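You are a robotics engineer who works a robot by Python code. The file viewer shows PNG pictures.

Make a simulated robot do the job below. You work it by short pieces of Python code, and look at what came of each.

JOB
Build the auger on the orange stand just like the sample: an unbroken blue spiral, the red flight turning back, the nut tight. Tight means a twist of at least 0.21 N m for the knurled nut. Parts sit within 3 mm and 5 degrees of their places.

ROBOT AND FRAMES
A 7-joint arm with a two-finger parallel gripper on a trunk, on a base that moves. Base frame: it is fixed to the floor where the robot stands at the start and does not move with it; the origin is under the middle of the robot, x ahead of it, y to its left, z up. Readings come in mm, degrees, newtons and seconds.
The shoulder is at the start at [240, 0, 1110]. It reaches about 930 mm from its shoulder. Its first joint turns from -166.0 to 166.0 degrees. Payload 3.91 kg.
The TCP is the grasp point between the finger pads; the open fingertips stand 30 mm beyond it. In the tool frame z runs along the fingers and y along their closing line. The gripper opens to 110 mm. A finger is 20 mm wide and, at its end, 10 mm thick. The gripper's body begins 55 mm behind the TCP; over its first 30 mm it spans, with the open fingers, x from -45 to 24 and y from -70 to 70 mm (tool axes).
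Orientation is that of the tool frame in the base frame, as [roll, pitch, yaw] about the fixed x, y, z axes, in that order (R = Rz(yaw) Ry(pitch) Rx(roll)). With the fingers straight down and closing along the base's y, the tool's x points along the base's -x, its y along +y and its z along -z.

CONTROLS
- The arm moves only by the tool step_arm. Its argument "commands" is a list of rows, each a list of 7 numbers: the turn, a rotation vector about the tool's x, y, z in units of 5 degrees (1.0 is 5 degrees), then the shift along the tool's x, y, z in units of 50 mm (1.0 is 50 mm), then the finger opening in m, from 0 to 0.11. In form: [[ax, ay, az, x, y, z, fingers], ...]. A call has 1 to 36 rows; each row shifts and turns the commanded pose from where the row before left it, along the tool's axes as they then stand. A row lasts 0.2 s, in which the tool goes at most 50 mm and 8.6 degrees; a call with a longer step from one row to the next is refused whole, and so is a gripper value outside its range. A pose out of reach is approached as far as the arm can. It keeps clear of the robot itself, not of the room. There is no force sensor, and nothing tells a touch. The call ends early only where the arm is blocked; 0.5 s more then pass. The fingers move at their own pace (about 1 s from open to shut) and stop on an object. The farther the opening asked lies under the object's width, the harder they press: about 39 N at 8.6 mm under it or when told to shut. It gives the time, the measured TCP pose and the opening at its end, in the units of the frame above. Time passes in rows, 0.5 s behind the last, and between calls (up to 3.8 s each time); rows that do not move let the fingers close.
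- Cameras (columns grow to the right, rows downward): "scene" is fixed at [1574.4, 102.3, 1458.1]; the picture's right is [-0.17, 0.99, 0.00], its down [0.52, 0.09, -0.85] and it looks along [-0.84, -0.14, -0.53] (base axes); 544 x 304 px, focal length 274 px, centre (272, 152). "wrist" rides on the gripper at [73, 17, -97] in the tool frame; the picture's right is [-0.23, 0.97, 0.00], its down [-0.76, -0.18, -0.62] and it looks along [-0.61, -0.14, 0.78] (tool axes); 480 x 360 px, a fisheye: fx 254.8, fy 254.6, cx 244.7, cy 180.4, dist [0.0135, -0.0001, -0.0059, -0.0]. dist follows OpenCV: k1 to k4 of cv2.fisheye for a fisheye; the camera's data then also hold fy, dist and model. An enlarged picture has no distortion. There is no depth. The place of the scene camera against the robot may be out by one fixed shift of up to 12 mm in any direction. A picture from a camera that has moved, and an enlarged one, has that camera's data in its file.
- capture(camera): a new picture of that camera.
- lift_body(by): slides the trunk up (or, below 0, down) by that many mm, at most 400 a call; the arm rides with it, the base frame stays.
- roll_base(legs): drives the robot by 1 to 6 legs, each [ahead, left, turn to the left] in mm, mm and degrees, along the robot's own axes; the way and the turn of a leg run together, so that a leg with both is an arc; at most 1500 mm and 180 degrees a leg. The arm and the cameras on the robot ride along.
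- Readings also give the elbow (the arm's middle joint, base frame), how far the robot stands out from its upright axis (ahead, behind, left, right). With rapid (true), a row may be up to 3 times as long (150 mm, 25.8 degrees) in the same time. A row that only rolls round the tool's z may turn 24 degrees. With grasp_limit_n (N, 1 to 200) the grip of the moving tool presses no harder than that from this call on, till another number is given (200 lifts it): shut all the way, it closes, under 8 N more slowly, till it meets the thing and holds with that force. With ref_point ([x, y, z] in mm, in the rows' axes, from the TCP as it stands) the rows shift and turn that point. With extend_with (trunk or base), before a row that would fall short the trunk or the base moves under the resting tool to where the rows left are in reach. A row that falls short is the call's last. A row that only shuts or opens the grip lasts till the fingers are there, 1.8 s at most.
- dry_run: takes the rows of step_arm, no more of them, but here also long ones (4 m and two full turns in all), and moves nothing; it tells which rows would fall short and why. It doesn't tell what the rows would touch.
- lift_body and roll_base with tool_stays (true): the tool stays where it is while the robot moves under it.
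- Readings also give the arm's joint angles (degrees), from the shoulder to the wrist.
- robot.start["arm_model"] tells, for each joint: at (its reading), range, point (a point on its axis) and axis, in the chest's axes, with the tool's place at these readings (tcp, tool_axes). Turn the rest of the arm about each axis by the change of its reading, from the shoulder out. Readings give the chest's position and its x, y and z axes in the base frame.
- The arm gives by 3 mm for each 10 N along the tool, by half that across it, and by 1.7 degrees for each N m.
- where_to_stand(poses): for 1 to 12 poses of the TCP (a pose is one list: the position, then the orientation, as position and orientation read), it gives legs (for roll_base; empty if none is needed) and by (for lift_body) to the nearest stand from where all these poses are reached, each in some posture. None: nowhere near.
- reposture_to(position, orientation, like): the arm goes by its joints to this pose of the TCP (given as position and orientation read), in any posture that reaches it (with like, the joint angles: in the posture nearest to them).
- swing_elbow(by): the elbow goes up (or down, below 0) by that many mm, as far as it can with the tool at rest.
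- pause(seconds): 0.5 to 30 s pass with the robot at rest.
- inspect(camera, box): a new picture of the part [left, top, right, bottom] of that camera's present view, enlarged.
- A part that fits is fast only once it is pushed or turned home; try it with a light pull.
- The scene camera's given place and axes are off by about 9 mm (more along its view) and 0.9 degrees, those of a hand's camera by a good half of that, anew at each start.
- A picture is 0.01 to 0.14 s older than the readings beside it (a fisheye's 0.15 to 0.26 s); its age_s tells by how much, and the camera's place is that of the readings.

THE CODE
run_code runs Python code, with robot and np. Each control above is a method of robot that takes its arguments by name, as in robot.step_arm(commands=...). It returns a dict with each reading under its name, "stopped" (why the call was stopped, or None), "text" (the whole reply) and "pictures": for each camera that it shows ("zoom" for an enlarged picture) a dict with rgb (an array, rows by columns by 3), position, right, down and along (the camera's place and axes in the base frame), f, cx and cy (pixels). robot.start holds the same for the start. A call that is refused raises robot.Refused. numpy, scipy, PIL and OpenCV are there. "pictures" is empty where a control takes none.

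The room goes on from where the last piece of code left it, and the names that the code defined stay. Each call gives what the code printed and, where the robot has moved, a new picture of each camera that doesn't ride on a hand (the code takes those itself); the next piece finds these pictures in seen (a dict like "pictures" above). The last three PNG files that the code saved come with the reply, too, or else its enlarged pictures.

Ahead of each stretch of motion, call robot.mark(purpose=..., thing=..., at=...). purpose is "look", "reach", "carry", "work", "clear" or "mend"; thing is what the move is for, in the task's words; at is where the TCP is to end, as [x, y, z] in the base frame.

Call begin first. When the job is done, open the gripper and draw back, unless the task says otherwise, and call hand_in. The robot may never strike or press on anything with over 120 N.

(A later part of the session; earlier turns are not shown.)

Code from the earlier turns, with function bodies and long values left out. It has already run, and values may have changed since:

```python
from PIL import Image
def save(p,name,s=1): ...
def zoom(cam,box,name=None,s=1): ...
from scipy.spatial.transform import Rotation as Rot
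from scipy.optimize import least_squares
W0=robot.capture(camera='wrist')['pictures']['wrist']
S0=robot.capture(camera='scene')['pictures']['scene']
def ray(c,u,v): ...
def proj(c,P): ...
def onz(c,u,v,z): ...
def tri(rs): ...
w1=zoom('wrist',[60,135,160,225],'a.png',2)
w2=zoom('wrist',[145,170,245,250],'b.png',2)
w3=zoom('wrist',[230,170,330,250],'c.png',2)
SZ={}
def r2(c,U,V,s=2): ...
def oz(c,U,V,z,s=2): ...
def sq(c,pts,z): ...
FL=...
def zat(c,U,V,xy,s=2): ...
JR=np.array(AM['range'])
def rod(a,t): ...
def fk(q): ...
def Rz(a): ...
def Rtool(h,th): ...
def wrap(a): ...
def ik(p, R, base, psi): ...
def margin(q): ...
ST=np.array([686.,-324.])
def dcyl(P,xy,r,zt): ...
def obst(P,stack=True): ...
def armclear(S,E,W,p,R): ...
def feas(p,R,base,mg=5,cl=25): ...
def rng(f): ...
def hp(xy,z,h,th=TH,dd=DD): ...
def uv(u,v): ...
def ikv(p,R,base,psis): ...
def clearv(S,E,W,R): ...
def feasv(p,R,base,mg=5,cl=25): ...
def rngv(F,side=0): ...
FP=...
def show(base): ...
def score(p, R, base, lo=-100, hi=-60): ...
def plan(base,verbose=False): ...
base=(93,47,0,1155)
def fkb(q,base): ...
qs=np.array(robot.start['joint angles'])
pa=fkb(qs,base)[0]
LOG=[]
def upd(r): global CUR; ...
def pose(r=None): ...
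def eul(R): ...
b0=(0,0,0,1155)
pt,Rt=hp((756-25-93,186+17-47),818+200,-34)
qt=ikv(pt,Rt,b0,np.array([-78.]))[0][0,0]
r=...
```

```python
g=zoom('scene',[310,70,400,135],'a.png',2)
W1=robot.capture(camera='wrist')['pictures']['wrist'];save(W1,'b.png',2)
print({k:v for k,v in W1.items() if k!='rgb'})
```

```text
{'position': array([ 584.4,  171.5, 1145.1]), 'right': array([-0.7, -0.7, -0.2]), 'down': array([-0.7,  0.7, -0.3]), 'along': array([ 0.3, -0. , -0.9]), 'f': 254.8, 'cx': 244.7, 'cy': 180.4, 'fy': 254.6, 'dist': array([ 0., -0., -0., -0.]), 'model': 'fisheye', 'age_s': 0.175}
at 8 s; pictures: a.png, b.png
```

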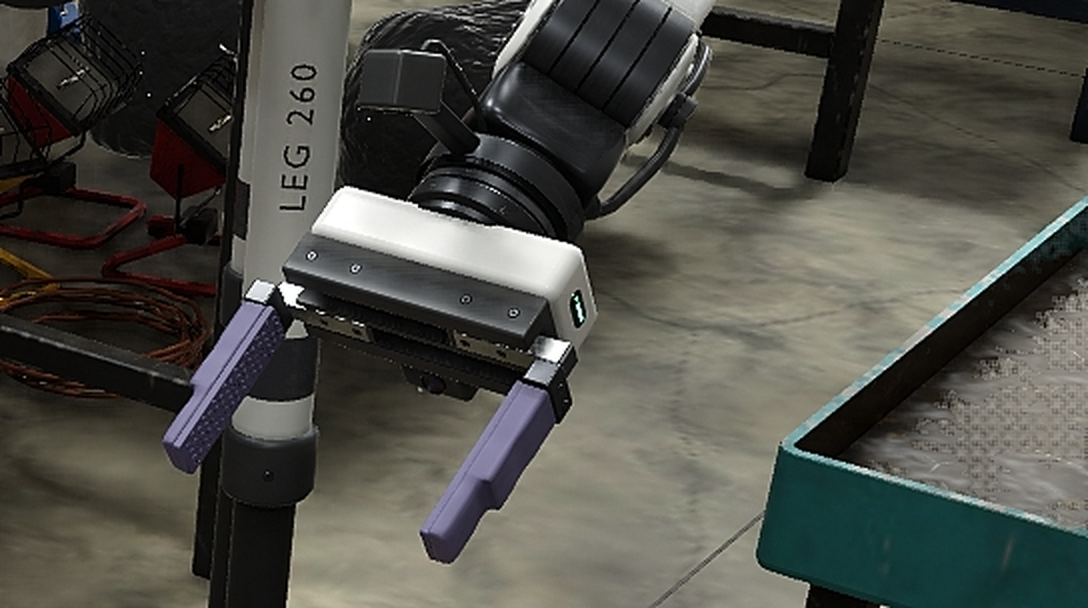

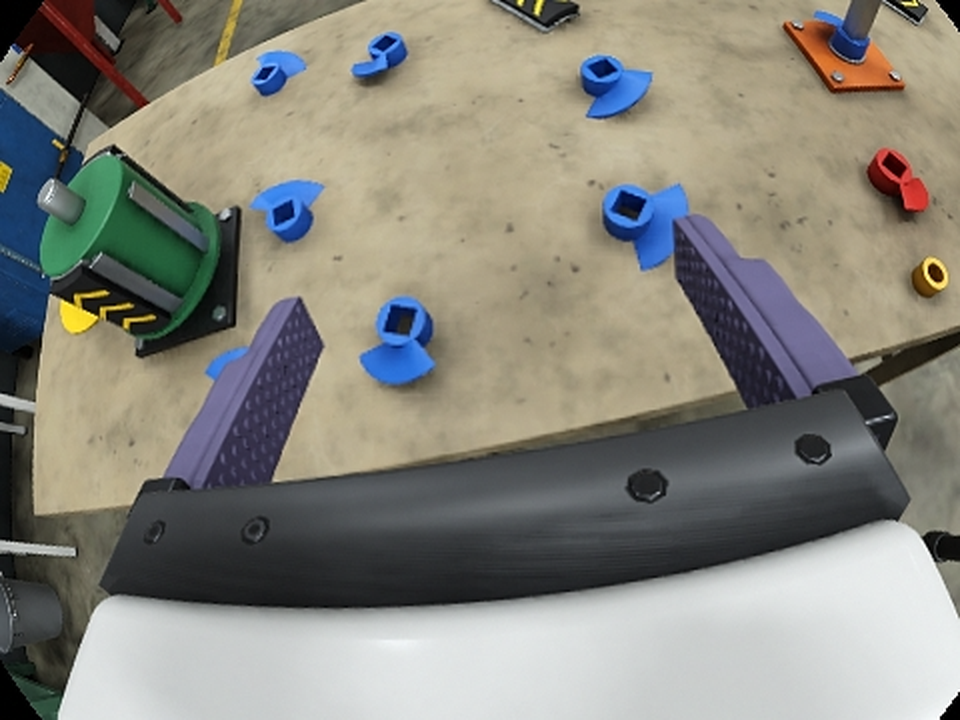

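```python
from scipy.ndimage import map_coordinates, gaussian_filter
from PIL import ImageDraw
CAL={'wrist':np.zeros(6),'scene':np.zeros(6)}
def cc(c,d=None):
    if d is None: d=CAL[c['cam']]
    A=np.stack([c['right'],c['down'],c['along']],1);U,_,Vt=np.linalg.svd(A);A=U@Vt
    o={k:v for k,v in c.items()}
    o['position']=np.array(c['position'])+A@d[:3]
    A=A@Rot.from_rotvec(np.radians(d[3:6])).as_matrix()
    o['right'],o['down'],o['along']=A.T
    return o
def cap(cam):
    c=robot.capture(camera=cam)['pictures'][cam];c['cam']=cam;return c
def look(full,P,size,name=None,s=2):
    cam=full['cam'];c=cc(full);P=np.array(P,float)
    uvp=proj(c,P)[0];dist=np.linalg.norm(P-c['position']);h=size/2/dist*c['f']
    Hh,Ww=full['rgb'].shape[:2]
    if cam=='scene': hx,hy=max(h*544/304,45),max(h,25)
    else: hx=hy=max(h,36)
    box=[max(0,uvp[0]-hx),max(0,uvp[1]-hy),min(Ww,uvp[0]+hx),min(Hh,uvp[1]+hy)]
    z=zoom(cam,[int(round(b)) for b in box],name,s);z['cam']=cam;return z
for c in (W0,w1,w2,w3,W1): c['cam']='wrist'
for c in [S0]+list(SZ.values()): c['cam']='scene'
DIM=dict(R=19.,a=10.4,H=22.)
def hubpts(n=10,nc=40):
    # unit model: kind 0 square edge, kind 1 circle ; returns local points, normals
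    P=[];N=[];K=[]
    for k in range(4):
        M=Rz(90*k)
        for t in np.linspace(-.8,.8,n): P.append(M@[1,t,0]);N.append(M@[1,0,0]);K.append(0)
    for a_ in np.arange(nc)*360/nc:
        v=Rz(a_)@[1,0,0];P.append(v);N.append(v);K.append(1)
    return np.array(P),np.array(N),np.array(K)
HP,HN,HK=hubpts()
def hubmodel(c0,R,a=None,Rr=None):
    s=np.where(HK==0,a or DIM['a'],Rr or DIM['R'])[:,None]
    return c0+(HP*s)@R.T,HN@R.T
def edges(c,P,N,rng_px,sig=1.0,img=None,pol=None):
    key='_g%.1f'%sig
    if key not in c: c[key]=gaussian_filter(c['rgb'].astype(float),(sig,sig,0))
    im=c[key];k=cc(c)
    u=proj(k,P);T=np.cross(N,np.cross(N,np.roll(N,1,1)+.37)*0+img) if img is not None else None
    t=proj(k,P+0.05*T)-u;t/=np.linalg.norm(t,axis=1)[:,None];n=np.stack([t[:,1],-t[:,0]],1)
    n*=np.sign(((proj(k,P+0.05*N)-u)*n).sum(1))[:,None]
    s=np.arange(-rng_px,rng_px+.01,.25);X=u[:,None]+s[None,:,None]*n[:,None]
    V=np.stack([map_coordinates(im[:,:,j],[X[...,1],X[...,0]],order=1,mode='nearest') for j in range(3)],-1)
    G=np.gradient(V,axis=1)*4;g=np.linalg.norm(G,axis=2)
    if pol is not None: g=np.where((G.sum(2)*pol[:,None]>=0),g,0)
    g=gaussian_filter(g,(0,1.5));w=g*(1-0.4*(s/rng_px)**2)[None]
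    i=w.argmax(1)
    for _ in range(4):
        i0=np.clip(i,1,len(s)-2);ar=np.arange(len(i));i=i0+(g[ar,i0+1]>g[ar,i0])*1-((g[ar,i0-1]>g[ar,i0])&(g[ar,i0+1]<=g[ar,i0]))*1
    i=np.clip(i,1,len(s)-2);y0,y1,y2=g[ar,i-1],g[ar,i],g[ar,i+1]
    off=np.clip(0.5*(y0-y2)/np.minimum(y0-2*y1+y2,-1e-6),-1,1)
    m=u+(s[i]+.25*off)[:,None]*n
    Hh,Ww=im.shape[:2]
    ok=(y1>3)&(i>1)&(i<len(s)-2)&(m[:,0]>2)&(m[:,0]<Ww-3)&(m[:,1]>2)&(m[:,1]<Hh-3)
    return m,n,ok,y1
def fithub(c,x,y,z,yaw,freez=False,steps=(4,2.5,1.2,.7,.5),mask=None):
    k=cc(c);p=np.array([x,y,yaw,z],float);ppm=k['f']/((np.array([x,y,z])-k['position'])@k['along'])
    for st in steps:
        P,N=hubmodel(np.array([p[0],p[1],p[3]]),Rz(p[2]))
        m,n,ok,g=edges(c,P,N,max(2.,st*ppm),1.0,np.array([0,0,1.]),np.where(HK==0,1,0))
        if mask is not None: ok&=mask
        def res(v):
            q=np.r_[v,p[3]] if not freez else v
            return ((proj(k,hubmodel(np.array([q[0],q[1],q[3]]),Rz(q[2]))[0])-m)*n).sum(1)[ok]
        s=least_squares(res,p if freez else p[:3],loss='cauchy',f_scale=max(.5,st*ppm/4));p[:len(s.x)]=s.x
    e=np.abs(res(s.x));good=ok.copy();good[ok]=e<1.5
    return dict(p=p,m=m,n=n,ok=good,c=c,err=np.median(e),ppm=ppm)
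def draw(c,Ps,pts=None,s=2):
    im=Image.fromarray(c['rgb'].astype(np.uint8)).resize((c['rgb'].shape[1]*s,c['rgb'].shape[0]*s),Image.LANCZOS);D=ImageDraw.Draw(im)
    for u in proj(cc(c),Ps): u=(u+.5)*s-.5;D.ellipse([u[0]-1.5,u[1]-1.5,u[0]+1.5,u[1]+1.5],fill=(255,255,0))
    if pts is not None:
        for u in pts: u=(u+.5)*s-.5;D.ellipse([u[0]-1,u[1]-1,u[0]+1,u[1]+1],fill=(255,0,0))
    return im
def drawfit(f,s=1):
    p=f['p'];return draw(f['c'],hubmodel(np.array([p[0],p[1],p[3]]),Rz(p[2]))[0],f['m'][f['ok']],s)
def sheet(ims,name,cols=3):
    w=max(i.width for i in ims);h=max(i.height for i in ims);S=Image.new('RGB',(w*min(cols,len(ims)),h*((len(ims)+cols-1)//cols)))
    for j,i in enumerate(ims): S.paste(i,((j%cols)*w,(j//cols)*h))
    S.save(name)
OBS=[]
ims=[]
init={'f2':(601,68),'f3':(628,206),'f4':(402,315),'f6':(284,212),'f7':(388,43),'f8':(266,73),'red':(884,162)}
V1={}
for k,uv_ in init.items():
    P=oz(W1,*uv_,823);z=look(W1,P-[0,0,8],90);V1[k]=z
    f=fithub(z,P[0],P[1],823,FP[k][2]);f['name']=k;f['view']='v1';OBS.append(f);ims.append(drawfit(f));print(k,f['p'],f['err'].round(2),f['ok'].sum(),f['ppm'].round(1))
V1['stand']=look(W1,[686,-324,820],140);ims.append(Image.fromarray(V1['stand']['rgb']))
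V1['sleeve']=look(W1,oz(W1,930,275,815),60);ims.append(Image.fromarray(V1['sleeve']['rgb']))
sheet(ims,'a.png')
p,R=pose();draw(dict(g,cam='scene'),np.array([p+R@v for v in [(73,17,-97),(0,0,0),(10,55,30),(-10,55,30),(10,-55,30),(-10,-55,30),(24,70,-55),(24,-70,-55)]])).save('b.png')
```

```text
f2 [824.1 -93.8 165.  823. ] 0.51 78 2.8
f3 [ 710.2    4.  -161.   823. ] 0.76 51 4.0
f4 [767.4 176.1 123.6 823. ] 0.44 20 4.4
f6 [926.1 198.7 -22.7 823. ] 0.39 64 3.1
f7 [1030.5    7.6   96.8  823. ] 0.53 74 2.8
f8 [1136.6  116.2  -63.3  823. ] 0.35 79 1.9
red [ 585.7 -200.1  182.5  823. ] 0.17 21 2.0
at 8 s; pictures: a.png, b.png
```

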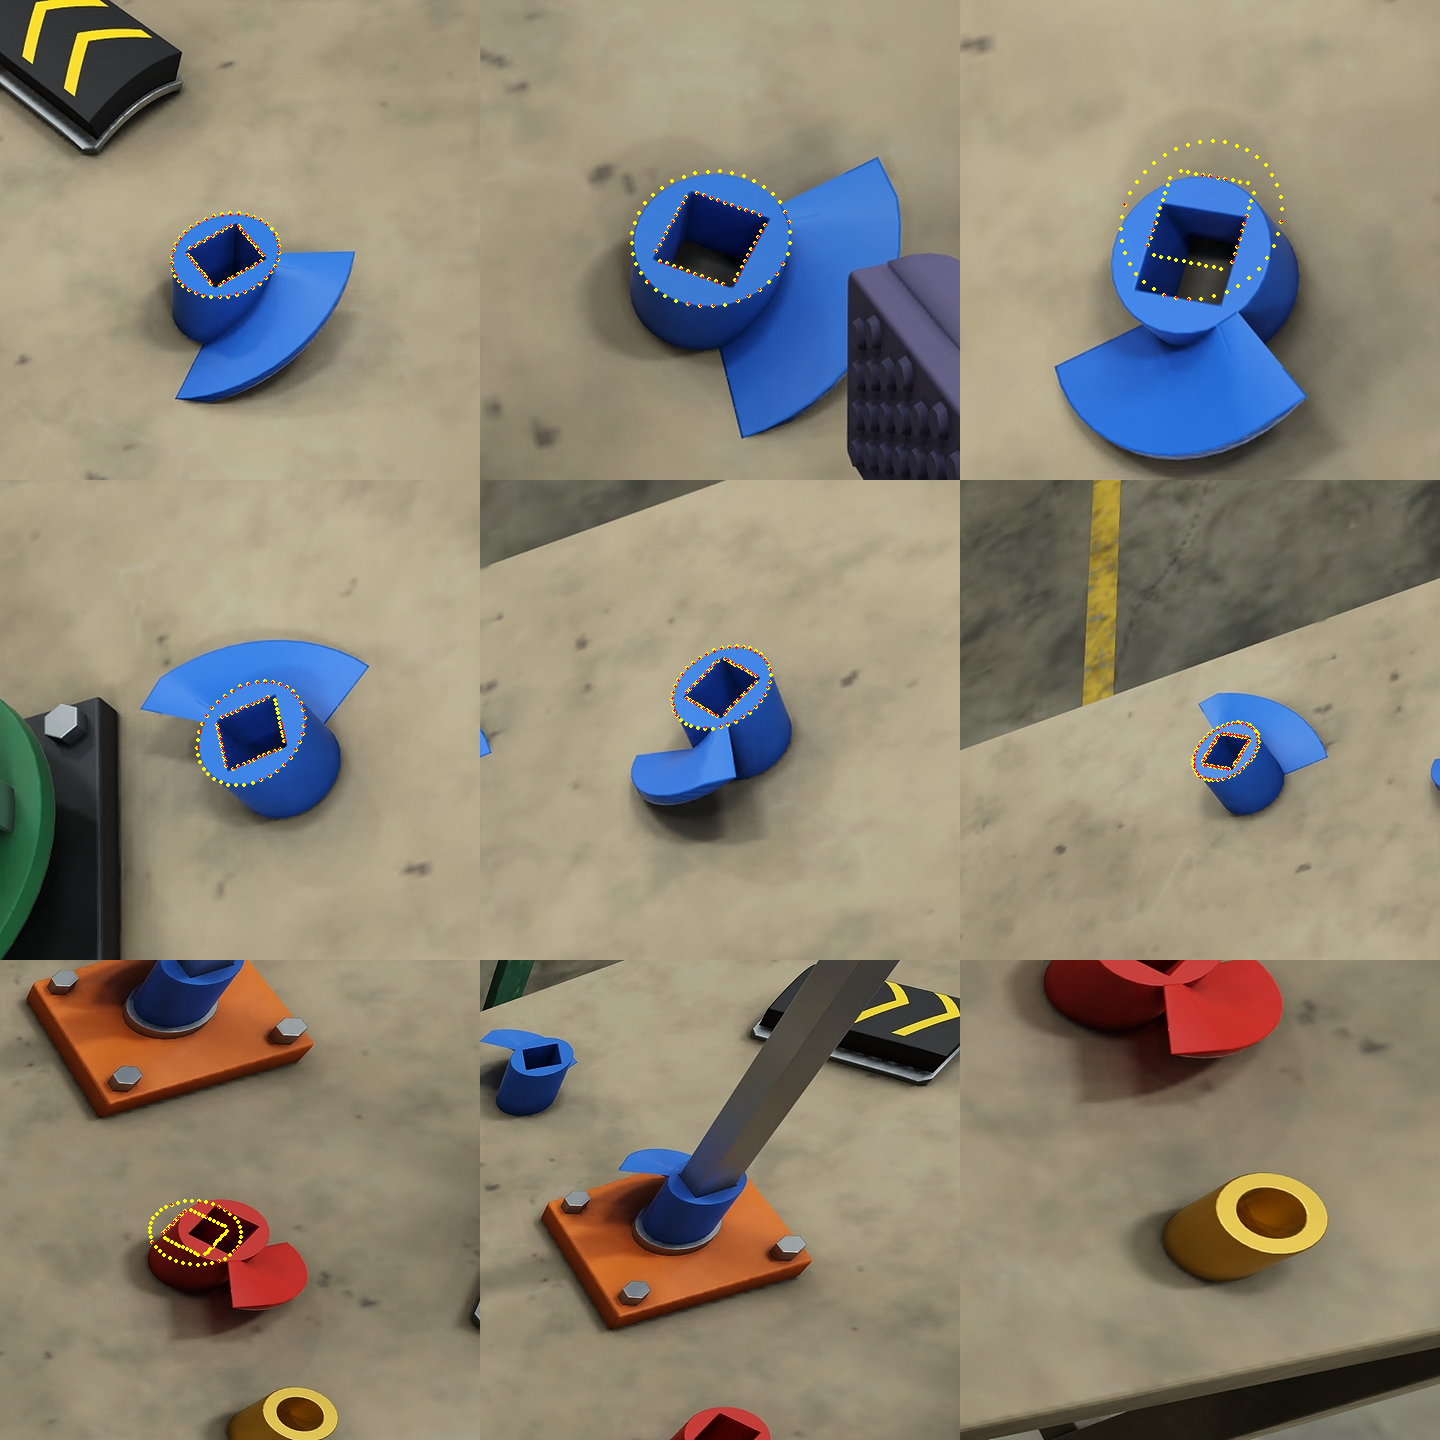

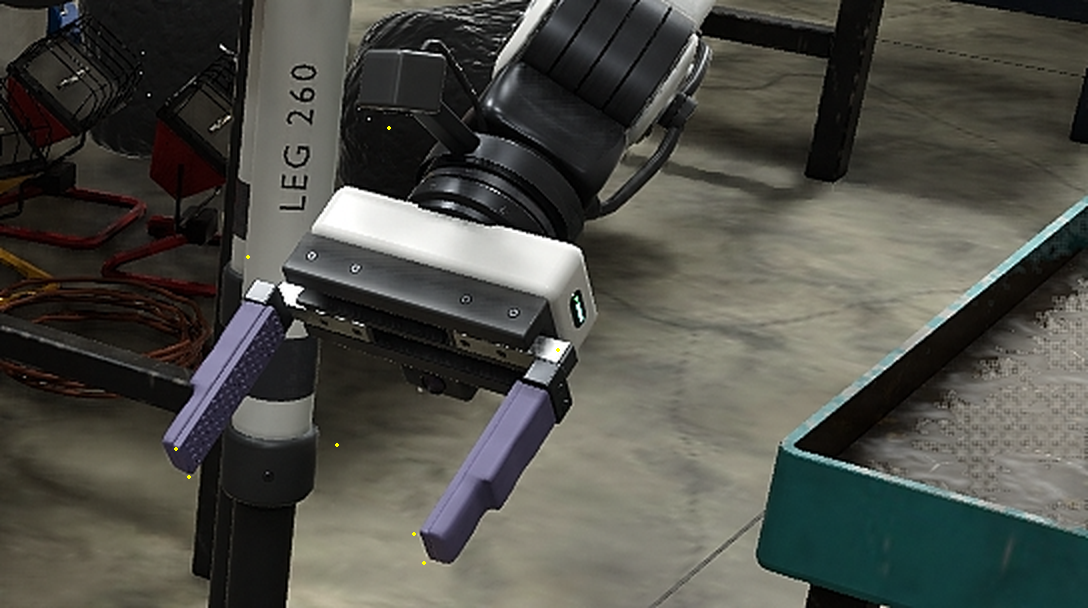

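```python
def coarse(c,x,y,z,yaw,rad=12,step=.75,dy=(0,),mask=None):
    k=cc(c);im=gaussian_filter(c['rgb'].astype(float).sum(2),1.5);best=(-1e9,)
    gx,gy=np.meshgrid(np.arange(-rad,rad+.01,step),np.arange(-rad,rad+.01,step));D=np.stack([gx.ravel(),gy.ravel(),0*gx.ravel()],1)
    for d_ in dy:
        P,N=hubmodel(np.array([x,y,z]),Rz(yaw+d_))
        def smp(Q):
            u=proj(k,(Q[None]+D[:,None]).reshape(-1,3));return map_coordinates(im,[u[:,1],u[:,0]],order=1,mode='nearest').reshape(len(D),-1)
        g=smp(P+.9*N)-smp(P-.9*N);g=np.where(HK==0,np.clip(g,-50,150),np.clip(np.abs(g),0,60))
        if mask is not None: g=g[:,mask]
        s=g.sum(1);i=s.argmax()
        if s[i]>best[0]: best=(s[i],x+D[i,0],y+D[i,1],yaw+d_)
    return best[1:]
def findhub(c,name,view,x,y,z,yaw,rad=12,add=True,freez=False,dy=(-4,0,4)):
    x,y,yaw=coarse(c,x,y,z,yaw,rad,dy=dy);f=fithub(c,x,y,z,yaw,freez,steps=(1.5,1,.7,.5));f['name']=name;f['view']=view
    if add: OBS.append(f)
    return f
OBS=[];ims=[]
for k,z in V1.items():
    if k in FP: f=findhub(z,k,'v1',*FP[k][:2],823,FP[k][2]);ims.append(drawfit(f));print('v1',k,f['p'],f['err'].round(2),f['ok'].sum())
f=findhub(V1['stand'],'f1','v1',*FP['f1'][:2],823,FP['f1'][2]);ims.append(drawfit(f));print(f['p'],f['ok'].sum())
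for k,z in dict(red=w1,f3=w2,f4=w3).items():
    f=findhub(z,k,'v0',*FP[k][:2],823,FP[k][2]);ims.append(drawfit(f));print('v0',k,f['p'],f['err'].round(2),f['ok'].sum())
sheet(ims,'a.png',4);ims=[]
for k,(n,*_) in FL.items():
    f=findhub(SZ[n],k,'s',*FP[k][:2],823,FP[k][2]);ims.append(drawfit(f));print('s',k,f['p'],f['err'].round(2),f['ok'].sum())
sheet(ims,'b.png',3)
```

```text
v1 f2 [824.1 -93.8 165.  823. ] 0.51 78
v1 f3 [ 710.2    4.  -161.   823. ] 0.77 52
v1 f4 [762.6 183.  124.7 823. ] 0.33 44
v1 f6 [926.1 198.7 -22.7 823. ] 0.39 64
v1 f7 [1030.5    7.6   96.8  823. ] 0.53 74
v1 f8 [1136.6  116.2  -63.3  823. ] 0.35 79
v1 red [ 577.5 -208.6  182.   823. ] 0.38 75
[ 832.4 -397.8  -45.7  823. ] 77
v0 red [ 573.  -208.   181.6  823. ] 0.22 78
v0 f3 [ 706.2    3.6 -161.   823. ] 0.27 79
v0 f4 [759.2 182.5 124.7 823. ] 0.35 78
s f1 [ 834.3 -391.4  -45.3  823. ] 0.25 80
s f2 [821.1 -89.4 165.2 823. ] 0.2 77
s f3 [ 705.6    7.9 -160.3  823. ] 0.21 78
s f4 [755.  186.  125.2 823. ] 0.26 80
s f6 [917.7 202.1 -22.3 823. ] 0.37 78
s f7 [1025.5   11.9   97.5  823. ] 0.39 79
s f8 [1129.9  120.8  -62.8  823. ] 0.43 74
s red [ 578.1 -203.3  181.9  823. ] 0.26 76
at 8 s; pictures: a.png, b.png
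```

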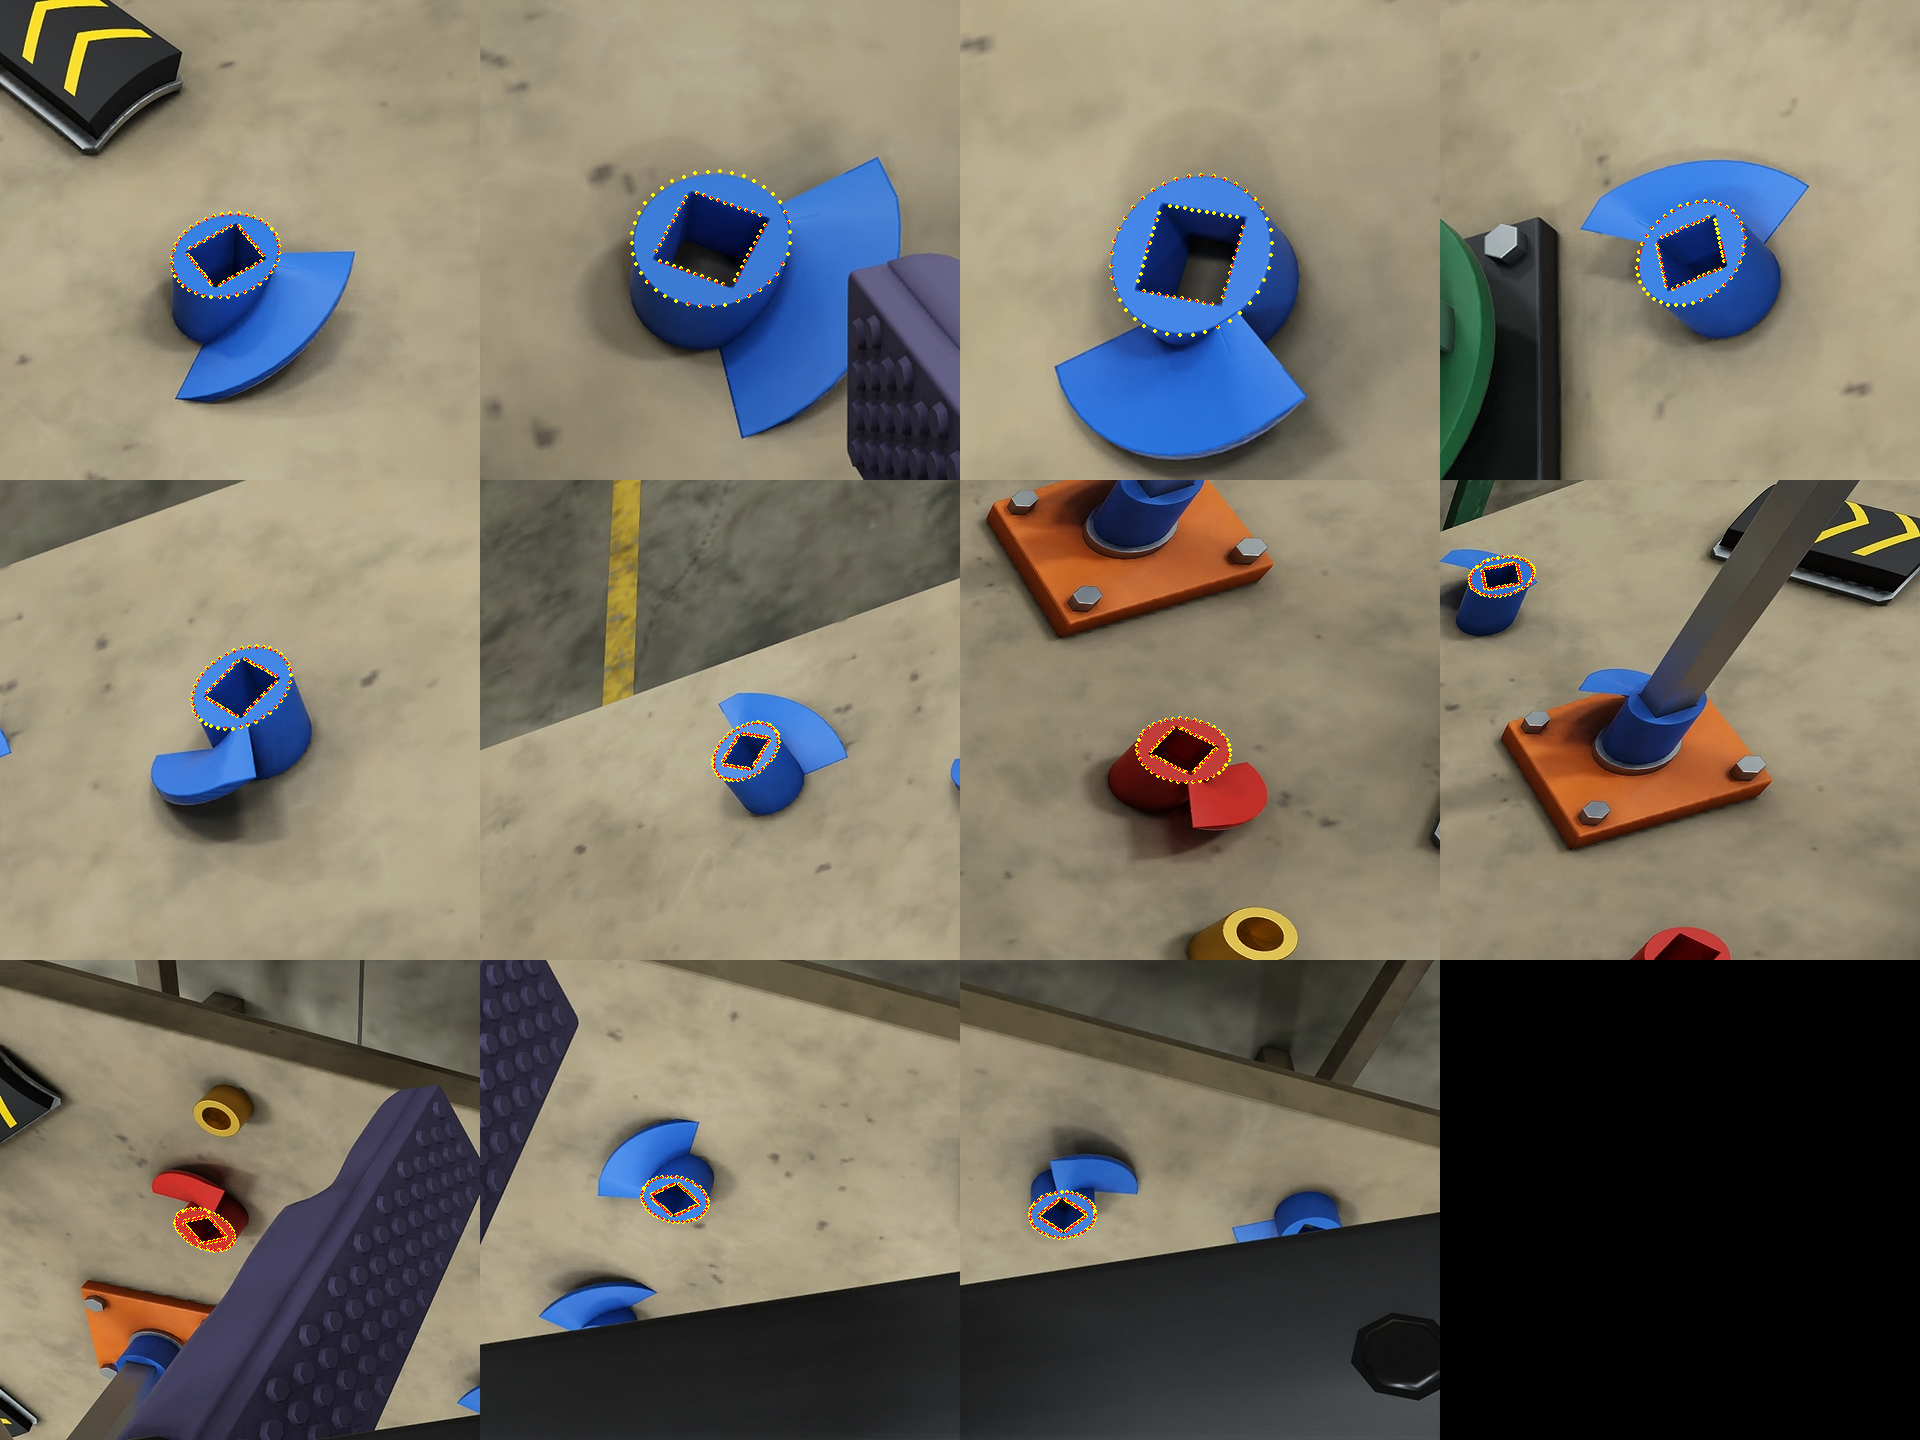

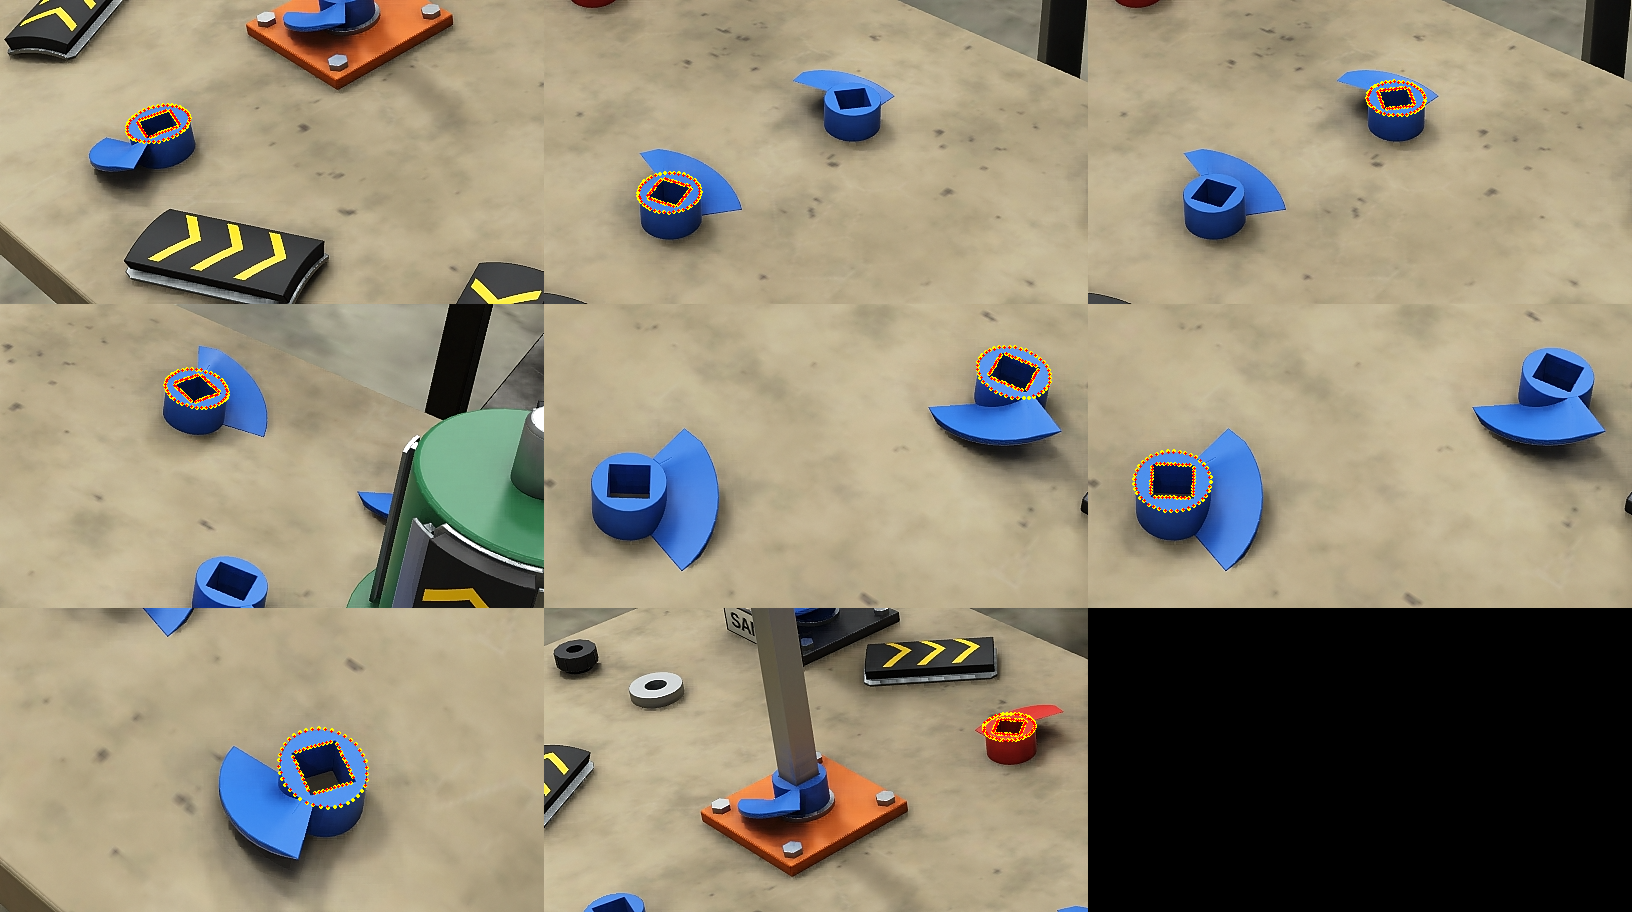

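```python
p,R=pose()
FA=look(W1,p+R@[0,55,5],75,'a.png');FB=look(W1,p+R@[0,-55,5],75,'b.png')
for F_,s in ((FA,1),(FB,-1)):
    print((proj(cc(F_),np.array([p+R@v for v in [(10,55*s,30),(-10,55*s,30),(10,55*s,0),(-10,55*s,0),(10,65*s,30)]]))+.5)*2-.5)
```

```text
[[308.1 309.6]
 [306.5 469.3]
 [413.1 449.6]
 [400.5 626.4]
 [405.9 288.9]]
[[577.3 226.1]
 [662.1 380. ]
 [471.5 417.9]
 [580.3 581.3]
 [485.9 245.4]]
at 8 s; pictures: a.png, b.png
```

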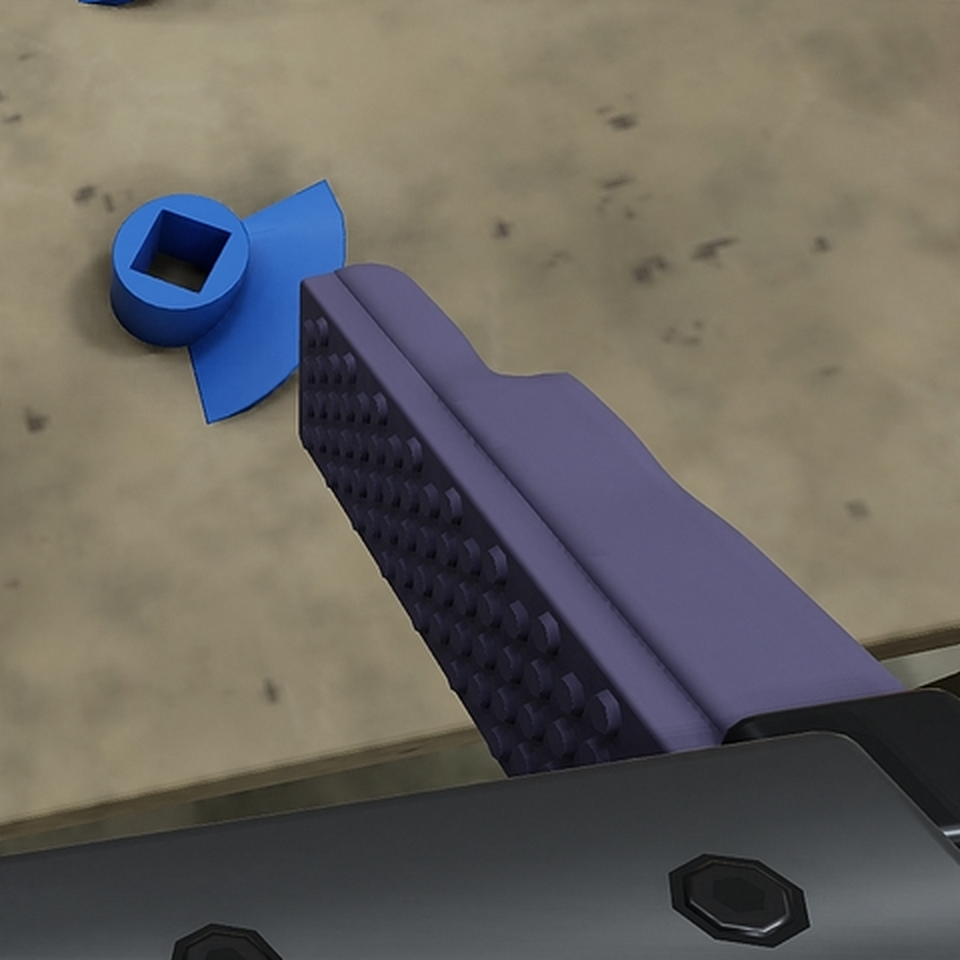

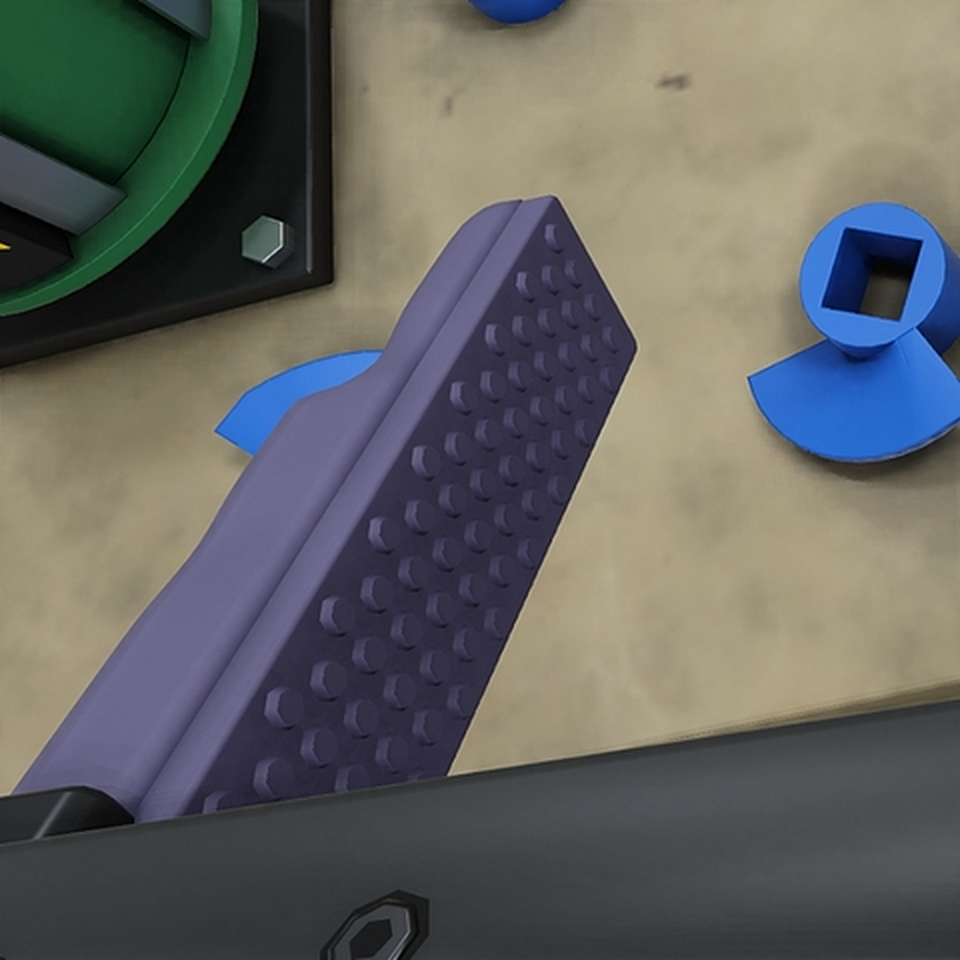

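```python
PF,RF=pose()
TIPS=[(FA,(10,1),(300,280)),(FA,(-10,1),(300,442)),(FB,(10,-1),(554,195)),(FB,(-10,-1),(638,348))]
robot.mark(purpose='reach',thing='blue flight',at=(pt+[93,47,0]).tolist())
r=upd(robot.roll_base(legs=[[93,45,0]]));print(r['text'])
W2=cap('wrist');save(W2,'a.png',2)
```

```text
clock: 9.4
position: [717.1, 211.0, 1029.5]
orientation: [179.9, -55.0, -33.8]
opening: 110.2
joint angles: [-112.0, 100.2, 96.1, 132.1, 59.3, 27.1, 33.0]
elbow: [235.1, 386.7, 1214.3]
trunk travel left (down, up): [-670.0, 12.0]
robot x, y, heading: [95.4, 43.6, -0.3]
stands out: [686.0, 340.0, 407.0, 340.0]
chest position: [234.1, 45.7, 1155.3]
chest axes: [[1.0, 0.0001, -0.0007], [-0.0001, 1.0, -0.0002], [0.0007, 0.0002, 1.0]]
at 9 s; pictures: scene, a.png
```

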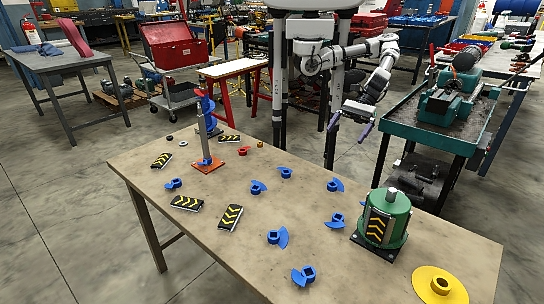

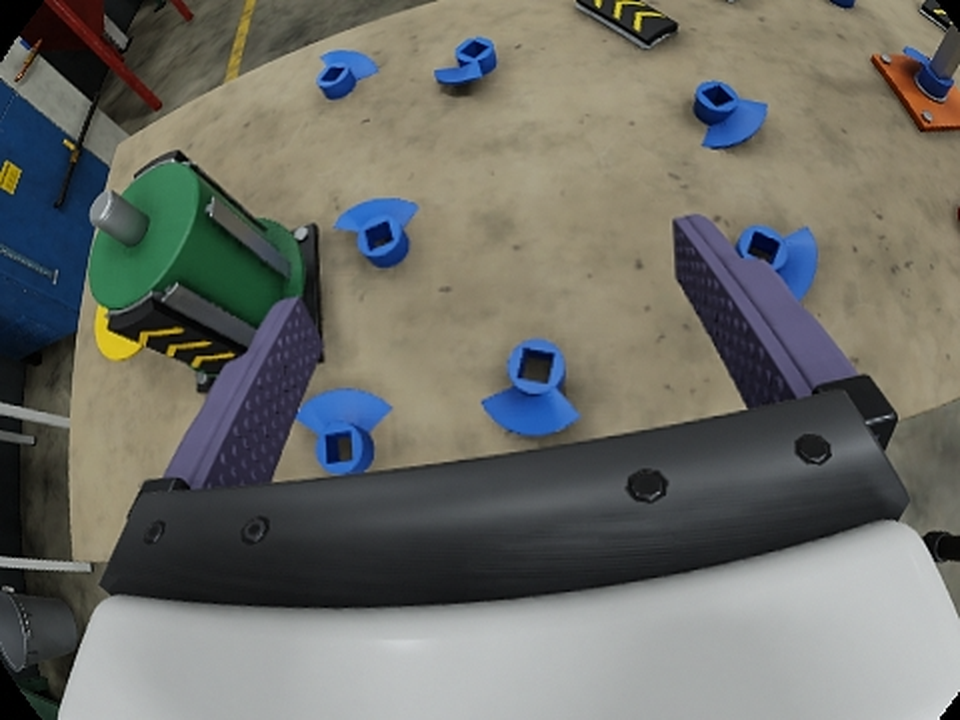

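```python
V2={};ims=[]
for k in ['f2','f4','f5','f6','f7','f8']:
    z=look(W2,[FP[k][0]+4,FP[k][1]-3,815],100);V2[k]=z
    f=findhub(z,k,'v2',FP[k][0]+4,FP[k][1]-3,823,FP[k][2],dy=(-8,-4,0,4,8));ims.append(drawfit(f));print(k,f['p'],f['err'].round(2),f['ok'].sum())
sheet(ims,'a.png')
ZTOP=823.;VD={}
def bundle(verbose=True,sp=.4,sr=.06):
    global ZTOP
    names=sorted({o['name'] for o in OBS});views=sorted({o['view'] for o in OBS if o['c']['cam']=='wrist'})
    x0=np.r_[CAL['wrist'],CAL['scene'],ZTOP,DIM['a'],DIM['R'],0,0,np.concatenate([FP[k] for k in names]),np.zeros(6*len(views))]
    nn=len(names)
    def res(x,split=False):
        out=[]
        for o in OBS:
            q=x[17+3*names.index(o['name']):][:3]
            if o['c']['cam']=='wrist': d=x[:6]+x[17+3*nn+6*views.index(o['view']):][:6]
            else: d=x[6:12]
            P,_=hubmodel(np.array([q[0],q[1],x[12]]),Rz(q[2]),x[13],x[14])
            out.append(((proj(cc(o['c'],d),P)-o['m'])*o['n']).sum(1)[o['ok']]/1.5)
        if split: return out
        for F_,(xx,s),uv_ in TIPS:
            P=PF+RF@[xx+np.sign(xx)*x[15],s*(55.1+x[16]),30];out.append((proj(cc(F_,x[:6]),P)[0]-((np.array(uv_)+.5)/2-.5))/2.)
        out+= [x[:3]/4,x[3:6]/.5,x[6:9]/10,x[9:12]/.8,x[15:17]/.5,x[17+3*nn:]/np.tile([sp]*3+[sr]*3,len(views))]
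        return np.concatenate(out)
    s=least_squares(res,x0);x=s.x
    CAL['wrist']=x[:6].copy();CAL['scene']=x[6:12].copy();ZTOP=x[12];DIM['a']=x[13];DIM['R']=x[14]
    for i,k in enumerate(names): FP[k]=tuple(x[17+3*i:20+3*i])
    for i,k in enumerate(views): VD[k]=x[17+3*nn+6*i:][:6]
    if verbose:
        sd=np.sqrt(np.diag(np.linalg.inv(s.jac.T@s.jac)))
        with np.printoptions(precision=2):
            print('wrist',x[:6],sd[:6]);print('scene',x[6:12],sd[6:12]);print('ztop,a,R,..',x[12:17],sd[12:17])
            for k in names: print(k,np.array(FP[k]))
            for k in views: print(k,VD[k])
            print([(o['view'],o['name'],round(float(np.sqrt((e**2).mean())*1.5),2)) for o,e in zip(OBS,res(x,True))])
def refit():
    for i,o in enumerate(OBS):
        q=FP[o['name']];f=fithub(o['c'],q[0],q[1],ZTOP,q[2],steps=(1.5,1,.7,.5));f['name']=o['name'];f['view']=o['view'];OBS[i]=f
bundle(False);refit();bundle()
```

```text
f2 [823.7 -94.1 165.1 823. ] 0.6 67
f4 [762.5 182.3 124.6 823. ] 0.31 36
f5 [815.1 320.5 -33.2 823. ] 0.77 54
f6 [924.9 197.3 -22.7 823. ] 0.21 42
f7 [1028.8    7.5   97.1  823. ] 0.22 54
f8 [1133.2  115.5  -63.2  823. ] 0.21 66
wrist [ 1.91  3.87  1.61  0.35 -0.1  -0.05] [0.27 0.33 1.3  0.05 0.05 0.11]
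scene [ -3.86   5.24 -10.67   0.14  -0.06   0.57] [1.94 1.64 2.49 0.04 0.11 0.07]
ztop,a,R,.. [819.78  10.61  18.71  -0.21   0.12] [1.38 0.03 0.05 0.22 0.47]
f1 [ 832.54 -403.4   -45.79]
f2 [823.66 -95.78 164.97]
f3 [ 708.66    3.1  -160.99]
f4 [761.54 182.53 124.72]
f5 [814.23 321.88 -33.33]
f6 [925.57 197.94 -22.79]
f7 [1031.87    5.78   96.95]
f8 [1138.4   115.15  -63.19]
red [ 575.63 -210.41  181.75]
v0 [-0.06 -0.06 -0.01  0.01 -0.02 -0.01]
v1 [-0.08 -0.44  0.55 -0.05  0.11  0.03]
v2 [ 0.02  0.43 -0.56  0.05 -0.11 -0.01]
[('v1', 'f2', 0.25), ('v1', 'f3', 0.28), ('v1', 'f4', 0.29), ('v1', 'f6', 0.25), ('v1', 'f7', 0.29), ('v1', 'f8', 0.31), ('v1', 'red', 0.22), ('v1', 'f1', 0.3), ('v0', 'red', 0.25), ('v0', 'f3', 0.22), ('v0', 'f4', 0.21), ('s', 'f1', 0.21), ('s', 'f2', 0.22), ('s', 'f3', 0.26), ('s', 'f4', 0.2), ('s', 'f6', 0.26), ('s', 'f7', 0.22), ('s', 'f8', 0.21), ('s', 'red', 0.37), ('v2', 'f2', 0.26), ('v2', 'f4', 0.34), ('v2', 'f5', 0.36), ('v2', 'f6', 0.34), ('v2', 'f7', 0.26), ('v2', 'f8', 0.31)]
at 9 s; pictures: a.png
```

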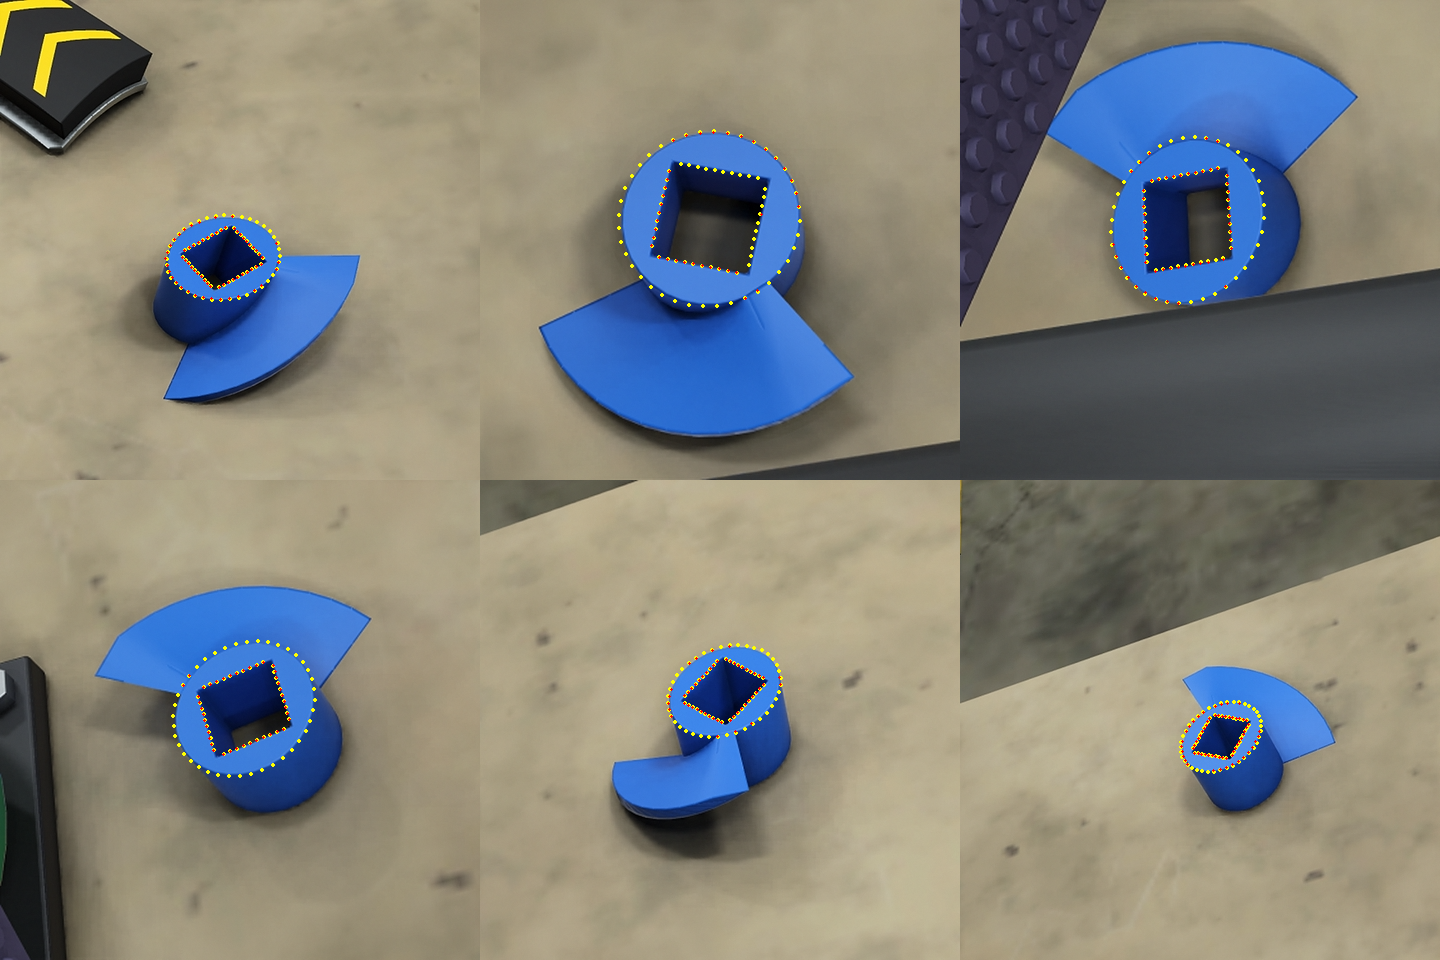

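```python
from scipy.spatial.transform import Slerp
CMD=[pt+np.array([93,45,0.]),Rt.copy()]
CMD[0]=pose()[0].copy();CMD[1]=pose()[1].copy()
GRIP=0.11
def mkpath(wps,blend=40,n=400):
    # wps: list of (tcp position,R); start is the commanded pose. corners rounded by averaging
    Ps=np.array([CMD[0]]+[w[0] for w in wps]);Rs_=Rot.from_matrix(np.array([CMD[1]]+[w[1] for w in wps]))
    seg=np.array([max(np.linalg.norm(Ps[i+1]-Ps[i]),np.degrees((Rs_[i].inv()*Rs_[i+1]).magnitude())*4,1e-3) for i in range(len(wps))])
    s=np.r_[0,np.cumsum(seg)];t=np.linspace(0,s[-1],n)
    P=np.stack([np.interp(t,s,Ps[:,j]) for j in range(3)],1);q=Slerp(s,Rs_)(np.clip(t,0,s[-1])).as_quat()
    for i in range(1,n):
        if q[i]@q[i-1]<0:q[i]*=-1
    k=int(blend/(t[1]-t[0]))
    if len(wps)>1 and k>0:
        X=np.c_[P,q];Y=X.copy()
        for i in range(n):
            kk=min(k,i,n-1-i);Y[i]=X[i-kk:i+kk+1].mean(0)
        P=Y[:,:3];q=Y[:,3:]
    return P,Rot.from_quat(q)
def sample(P,Rr,v=42,w=7.5,a=14,vend=None,v0=None):
    ds=np.maximum(np.linalg.norm(np.diff(P,axis=0),axis=1),np.degrees((Rr[:-1].inv()*Rr[1:]).magnitude())*v/w)+1e-9
    s=np.r_[0,np.cumsum(ds)];L=s[-1]
    vv=np.minimum(v,np.minimum(np.sqrt(2*a*s+(v0 or a/3)**2),np.sqrt(2*a*(L-s)+(vend or a/3)**2)))
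    T=np.r_[0,np.cumsum(ds/((vv[1:]+vv[:-1])/2))];m=max(1,int(np.ceil(T[-1])))
    idx=np.interp(np.linspace(0,T[-1],m+1)[1:],T,np.arange(len(s)))
    sl=Slerp(np.arange(len(s)),Rr)
    return [(np.array([np.interp(i,np.arange(len(s)),P[:,j]) for j in range(3)]),sl(min(i,len(s)-1)).as_matrix()) for i in idx]
def torows(poses,grips):
    p,R=CMD;rows=[]
    for (p2,R2),g_ in zip(poses,grips):
        rows.append([*(np.degrees(Rot.from_matrix(R.T@R2).as_rotvec())/5),*(R.T@(p2-p)/50),float(g_)]);p,R=p2,R2
    return [[float(x) for x in r_] for r_ in rows]
def curbase():
    c=np.array(CUR['chest position']);h=np.degrees(np.arctan2(CUR['chest axes'][0][1],CUR['chest axes'][0][0]));o=c-Rz(h)@[140,0,0];return (o[0],o[1],h,c[2])
def psi_of(r=None):
    r=r or CUR;b=curbase();p,R=pose(r);ps=np.arange(-179,180,.5);Q=ikv(p,R,b,ps)[0];e=np.abs(Q-np.array(r['joint angles'])).sum(2);k,i=np.unravel_index(e.argmin(),e.shape);return ps[i]
def run(poses,grips,**kw):
    global GRIP
    if np.isscalar(grips): grips=[grips]*len(poses)
    rows=torows(poses,grips);r=upd(robot.step_arm(commands=rows,**kw));GRIP=grips[-1]
    CMD[0],CMD[1]=poses[-1][0].copy(),poses[-1][1].copy();p,R=pose()
    with np.printoptions(precision=2):
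        print('t',r['clock'],'rows',len(rows),'stopped',r['stopped'],'| pos',p,'err',p-CMD[0],'rot err',np.degrees(Rot.from_matrix(R@CMD[1].T).as_rotvec()),'open',r['opening'],'\n  q',r['joint angles'],'psi',psi_of(),'elbow',r['elbow'],'chest z',r['chest position'][2])
    return r
def dry(poses,g_=None):
    return robot.dry_run(commands=torows(poses,[GRIP if g_ is None else g_]*len(poses)))['text']
def simarm(poses,q=None,verbose=True):
    # least joint motion guess of the arm's path
    b=curbase();q=np.array(CUR['joint angles']) if q is None else q;ps=np.arange(-179,0,1.);out=[]
    for p,R in poses:
        Q,S,E,W=ikv(p,R,b,ps);m=np.minimum(Q-JR[:,0],JR[:,1]-Q).min(2)
        e=((Q-q)**2).sum(2)+1e4*np.maximum(0,1-m);k,i=np.unravel_index(e.argmin(),e.shape);q=Q[k,i]
        out.append((q,ps[i],m[k,i],clearv(S,E[i:i+1],W,R)[0]))
    if verbose: print('sim end q',q,'psi',[int(o[1]) for o in out],'min margin',round(min(o[2] for o in out),1),'min clear',round(min(o[3] for o in out),1))
    return out
for F_,s,uvs in ((FA,1,[(665,760),(508,775)]),(FB,-1,[(185,815),(448,775)])):
    for u_ in uvs:
        o,d_=r2(cc(F_),*u_);o=RF.T@(o-PF);d_=RF.T@d_;print(o+d_*(s*55.2-o[1])/d_[1])
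ZT=ZTOP-22
x,y,b=FP['f4'];DL=23;h=wrap(b+180+DL)
poses=sample(*mkpath([hp((x,y),ZT+17+45,h)]))
print(dry(poses));simarm(poses)
robot.mark(purpose='reach',thing='blue flight',at=hp((x,y),ZT+17,h)[0].tolist())
r=run(poses,0.056)
W3=cap('wrist');save(W3,'a.png',2)
```

```text
[  8.8  55.2 -42.6]
[ -9.6  55.2 -25.3]
[  9.5 -55.2 -42.3]
[ -9.5 -55.2 -25.3]
every row is in reach
sim end q [-94.7  99.1 124.3 124.8  77.7   2.   25.9] psi [-78, -77, -75, -72, -69, -66, -64] min margin 14.8 min clear 105.9
t 11.1 rows 7 stopped None | pos [748.4 191.9 871.2] err [ 0.71  0.62 -0.05] rot err [-0.11 -0.17 -0.22] open 55.9 
  q [-95.5, 97.5, 123.4, 124.4, 76.6, 3.6, 28.2] psi -66.0 elbow [326.4, 403.6, 1184.8] chest z 1155.4
at 11 s; pictures: scene, a.png
```

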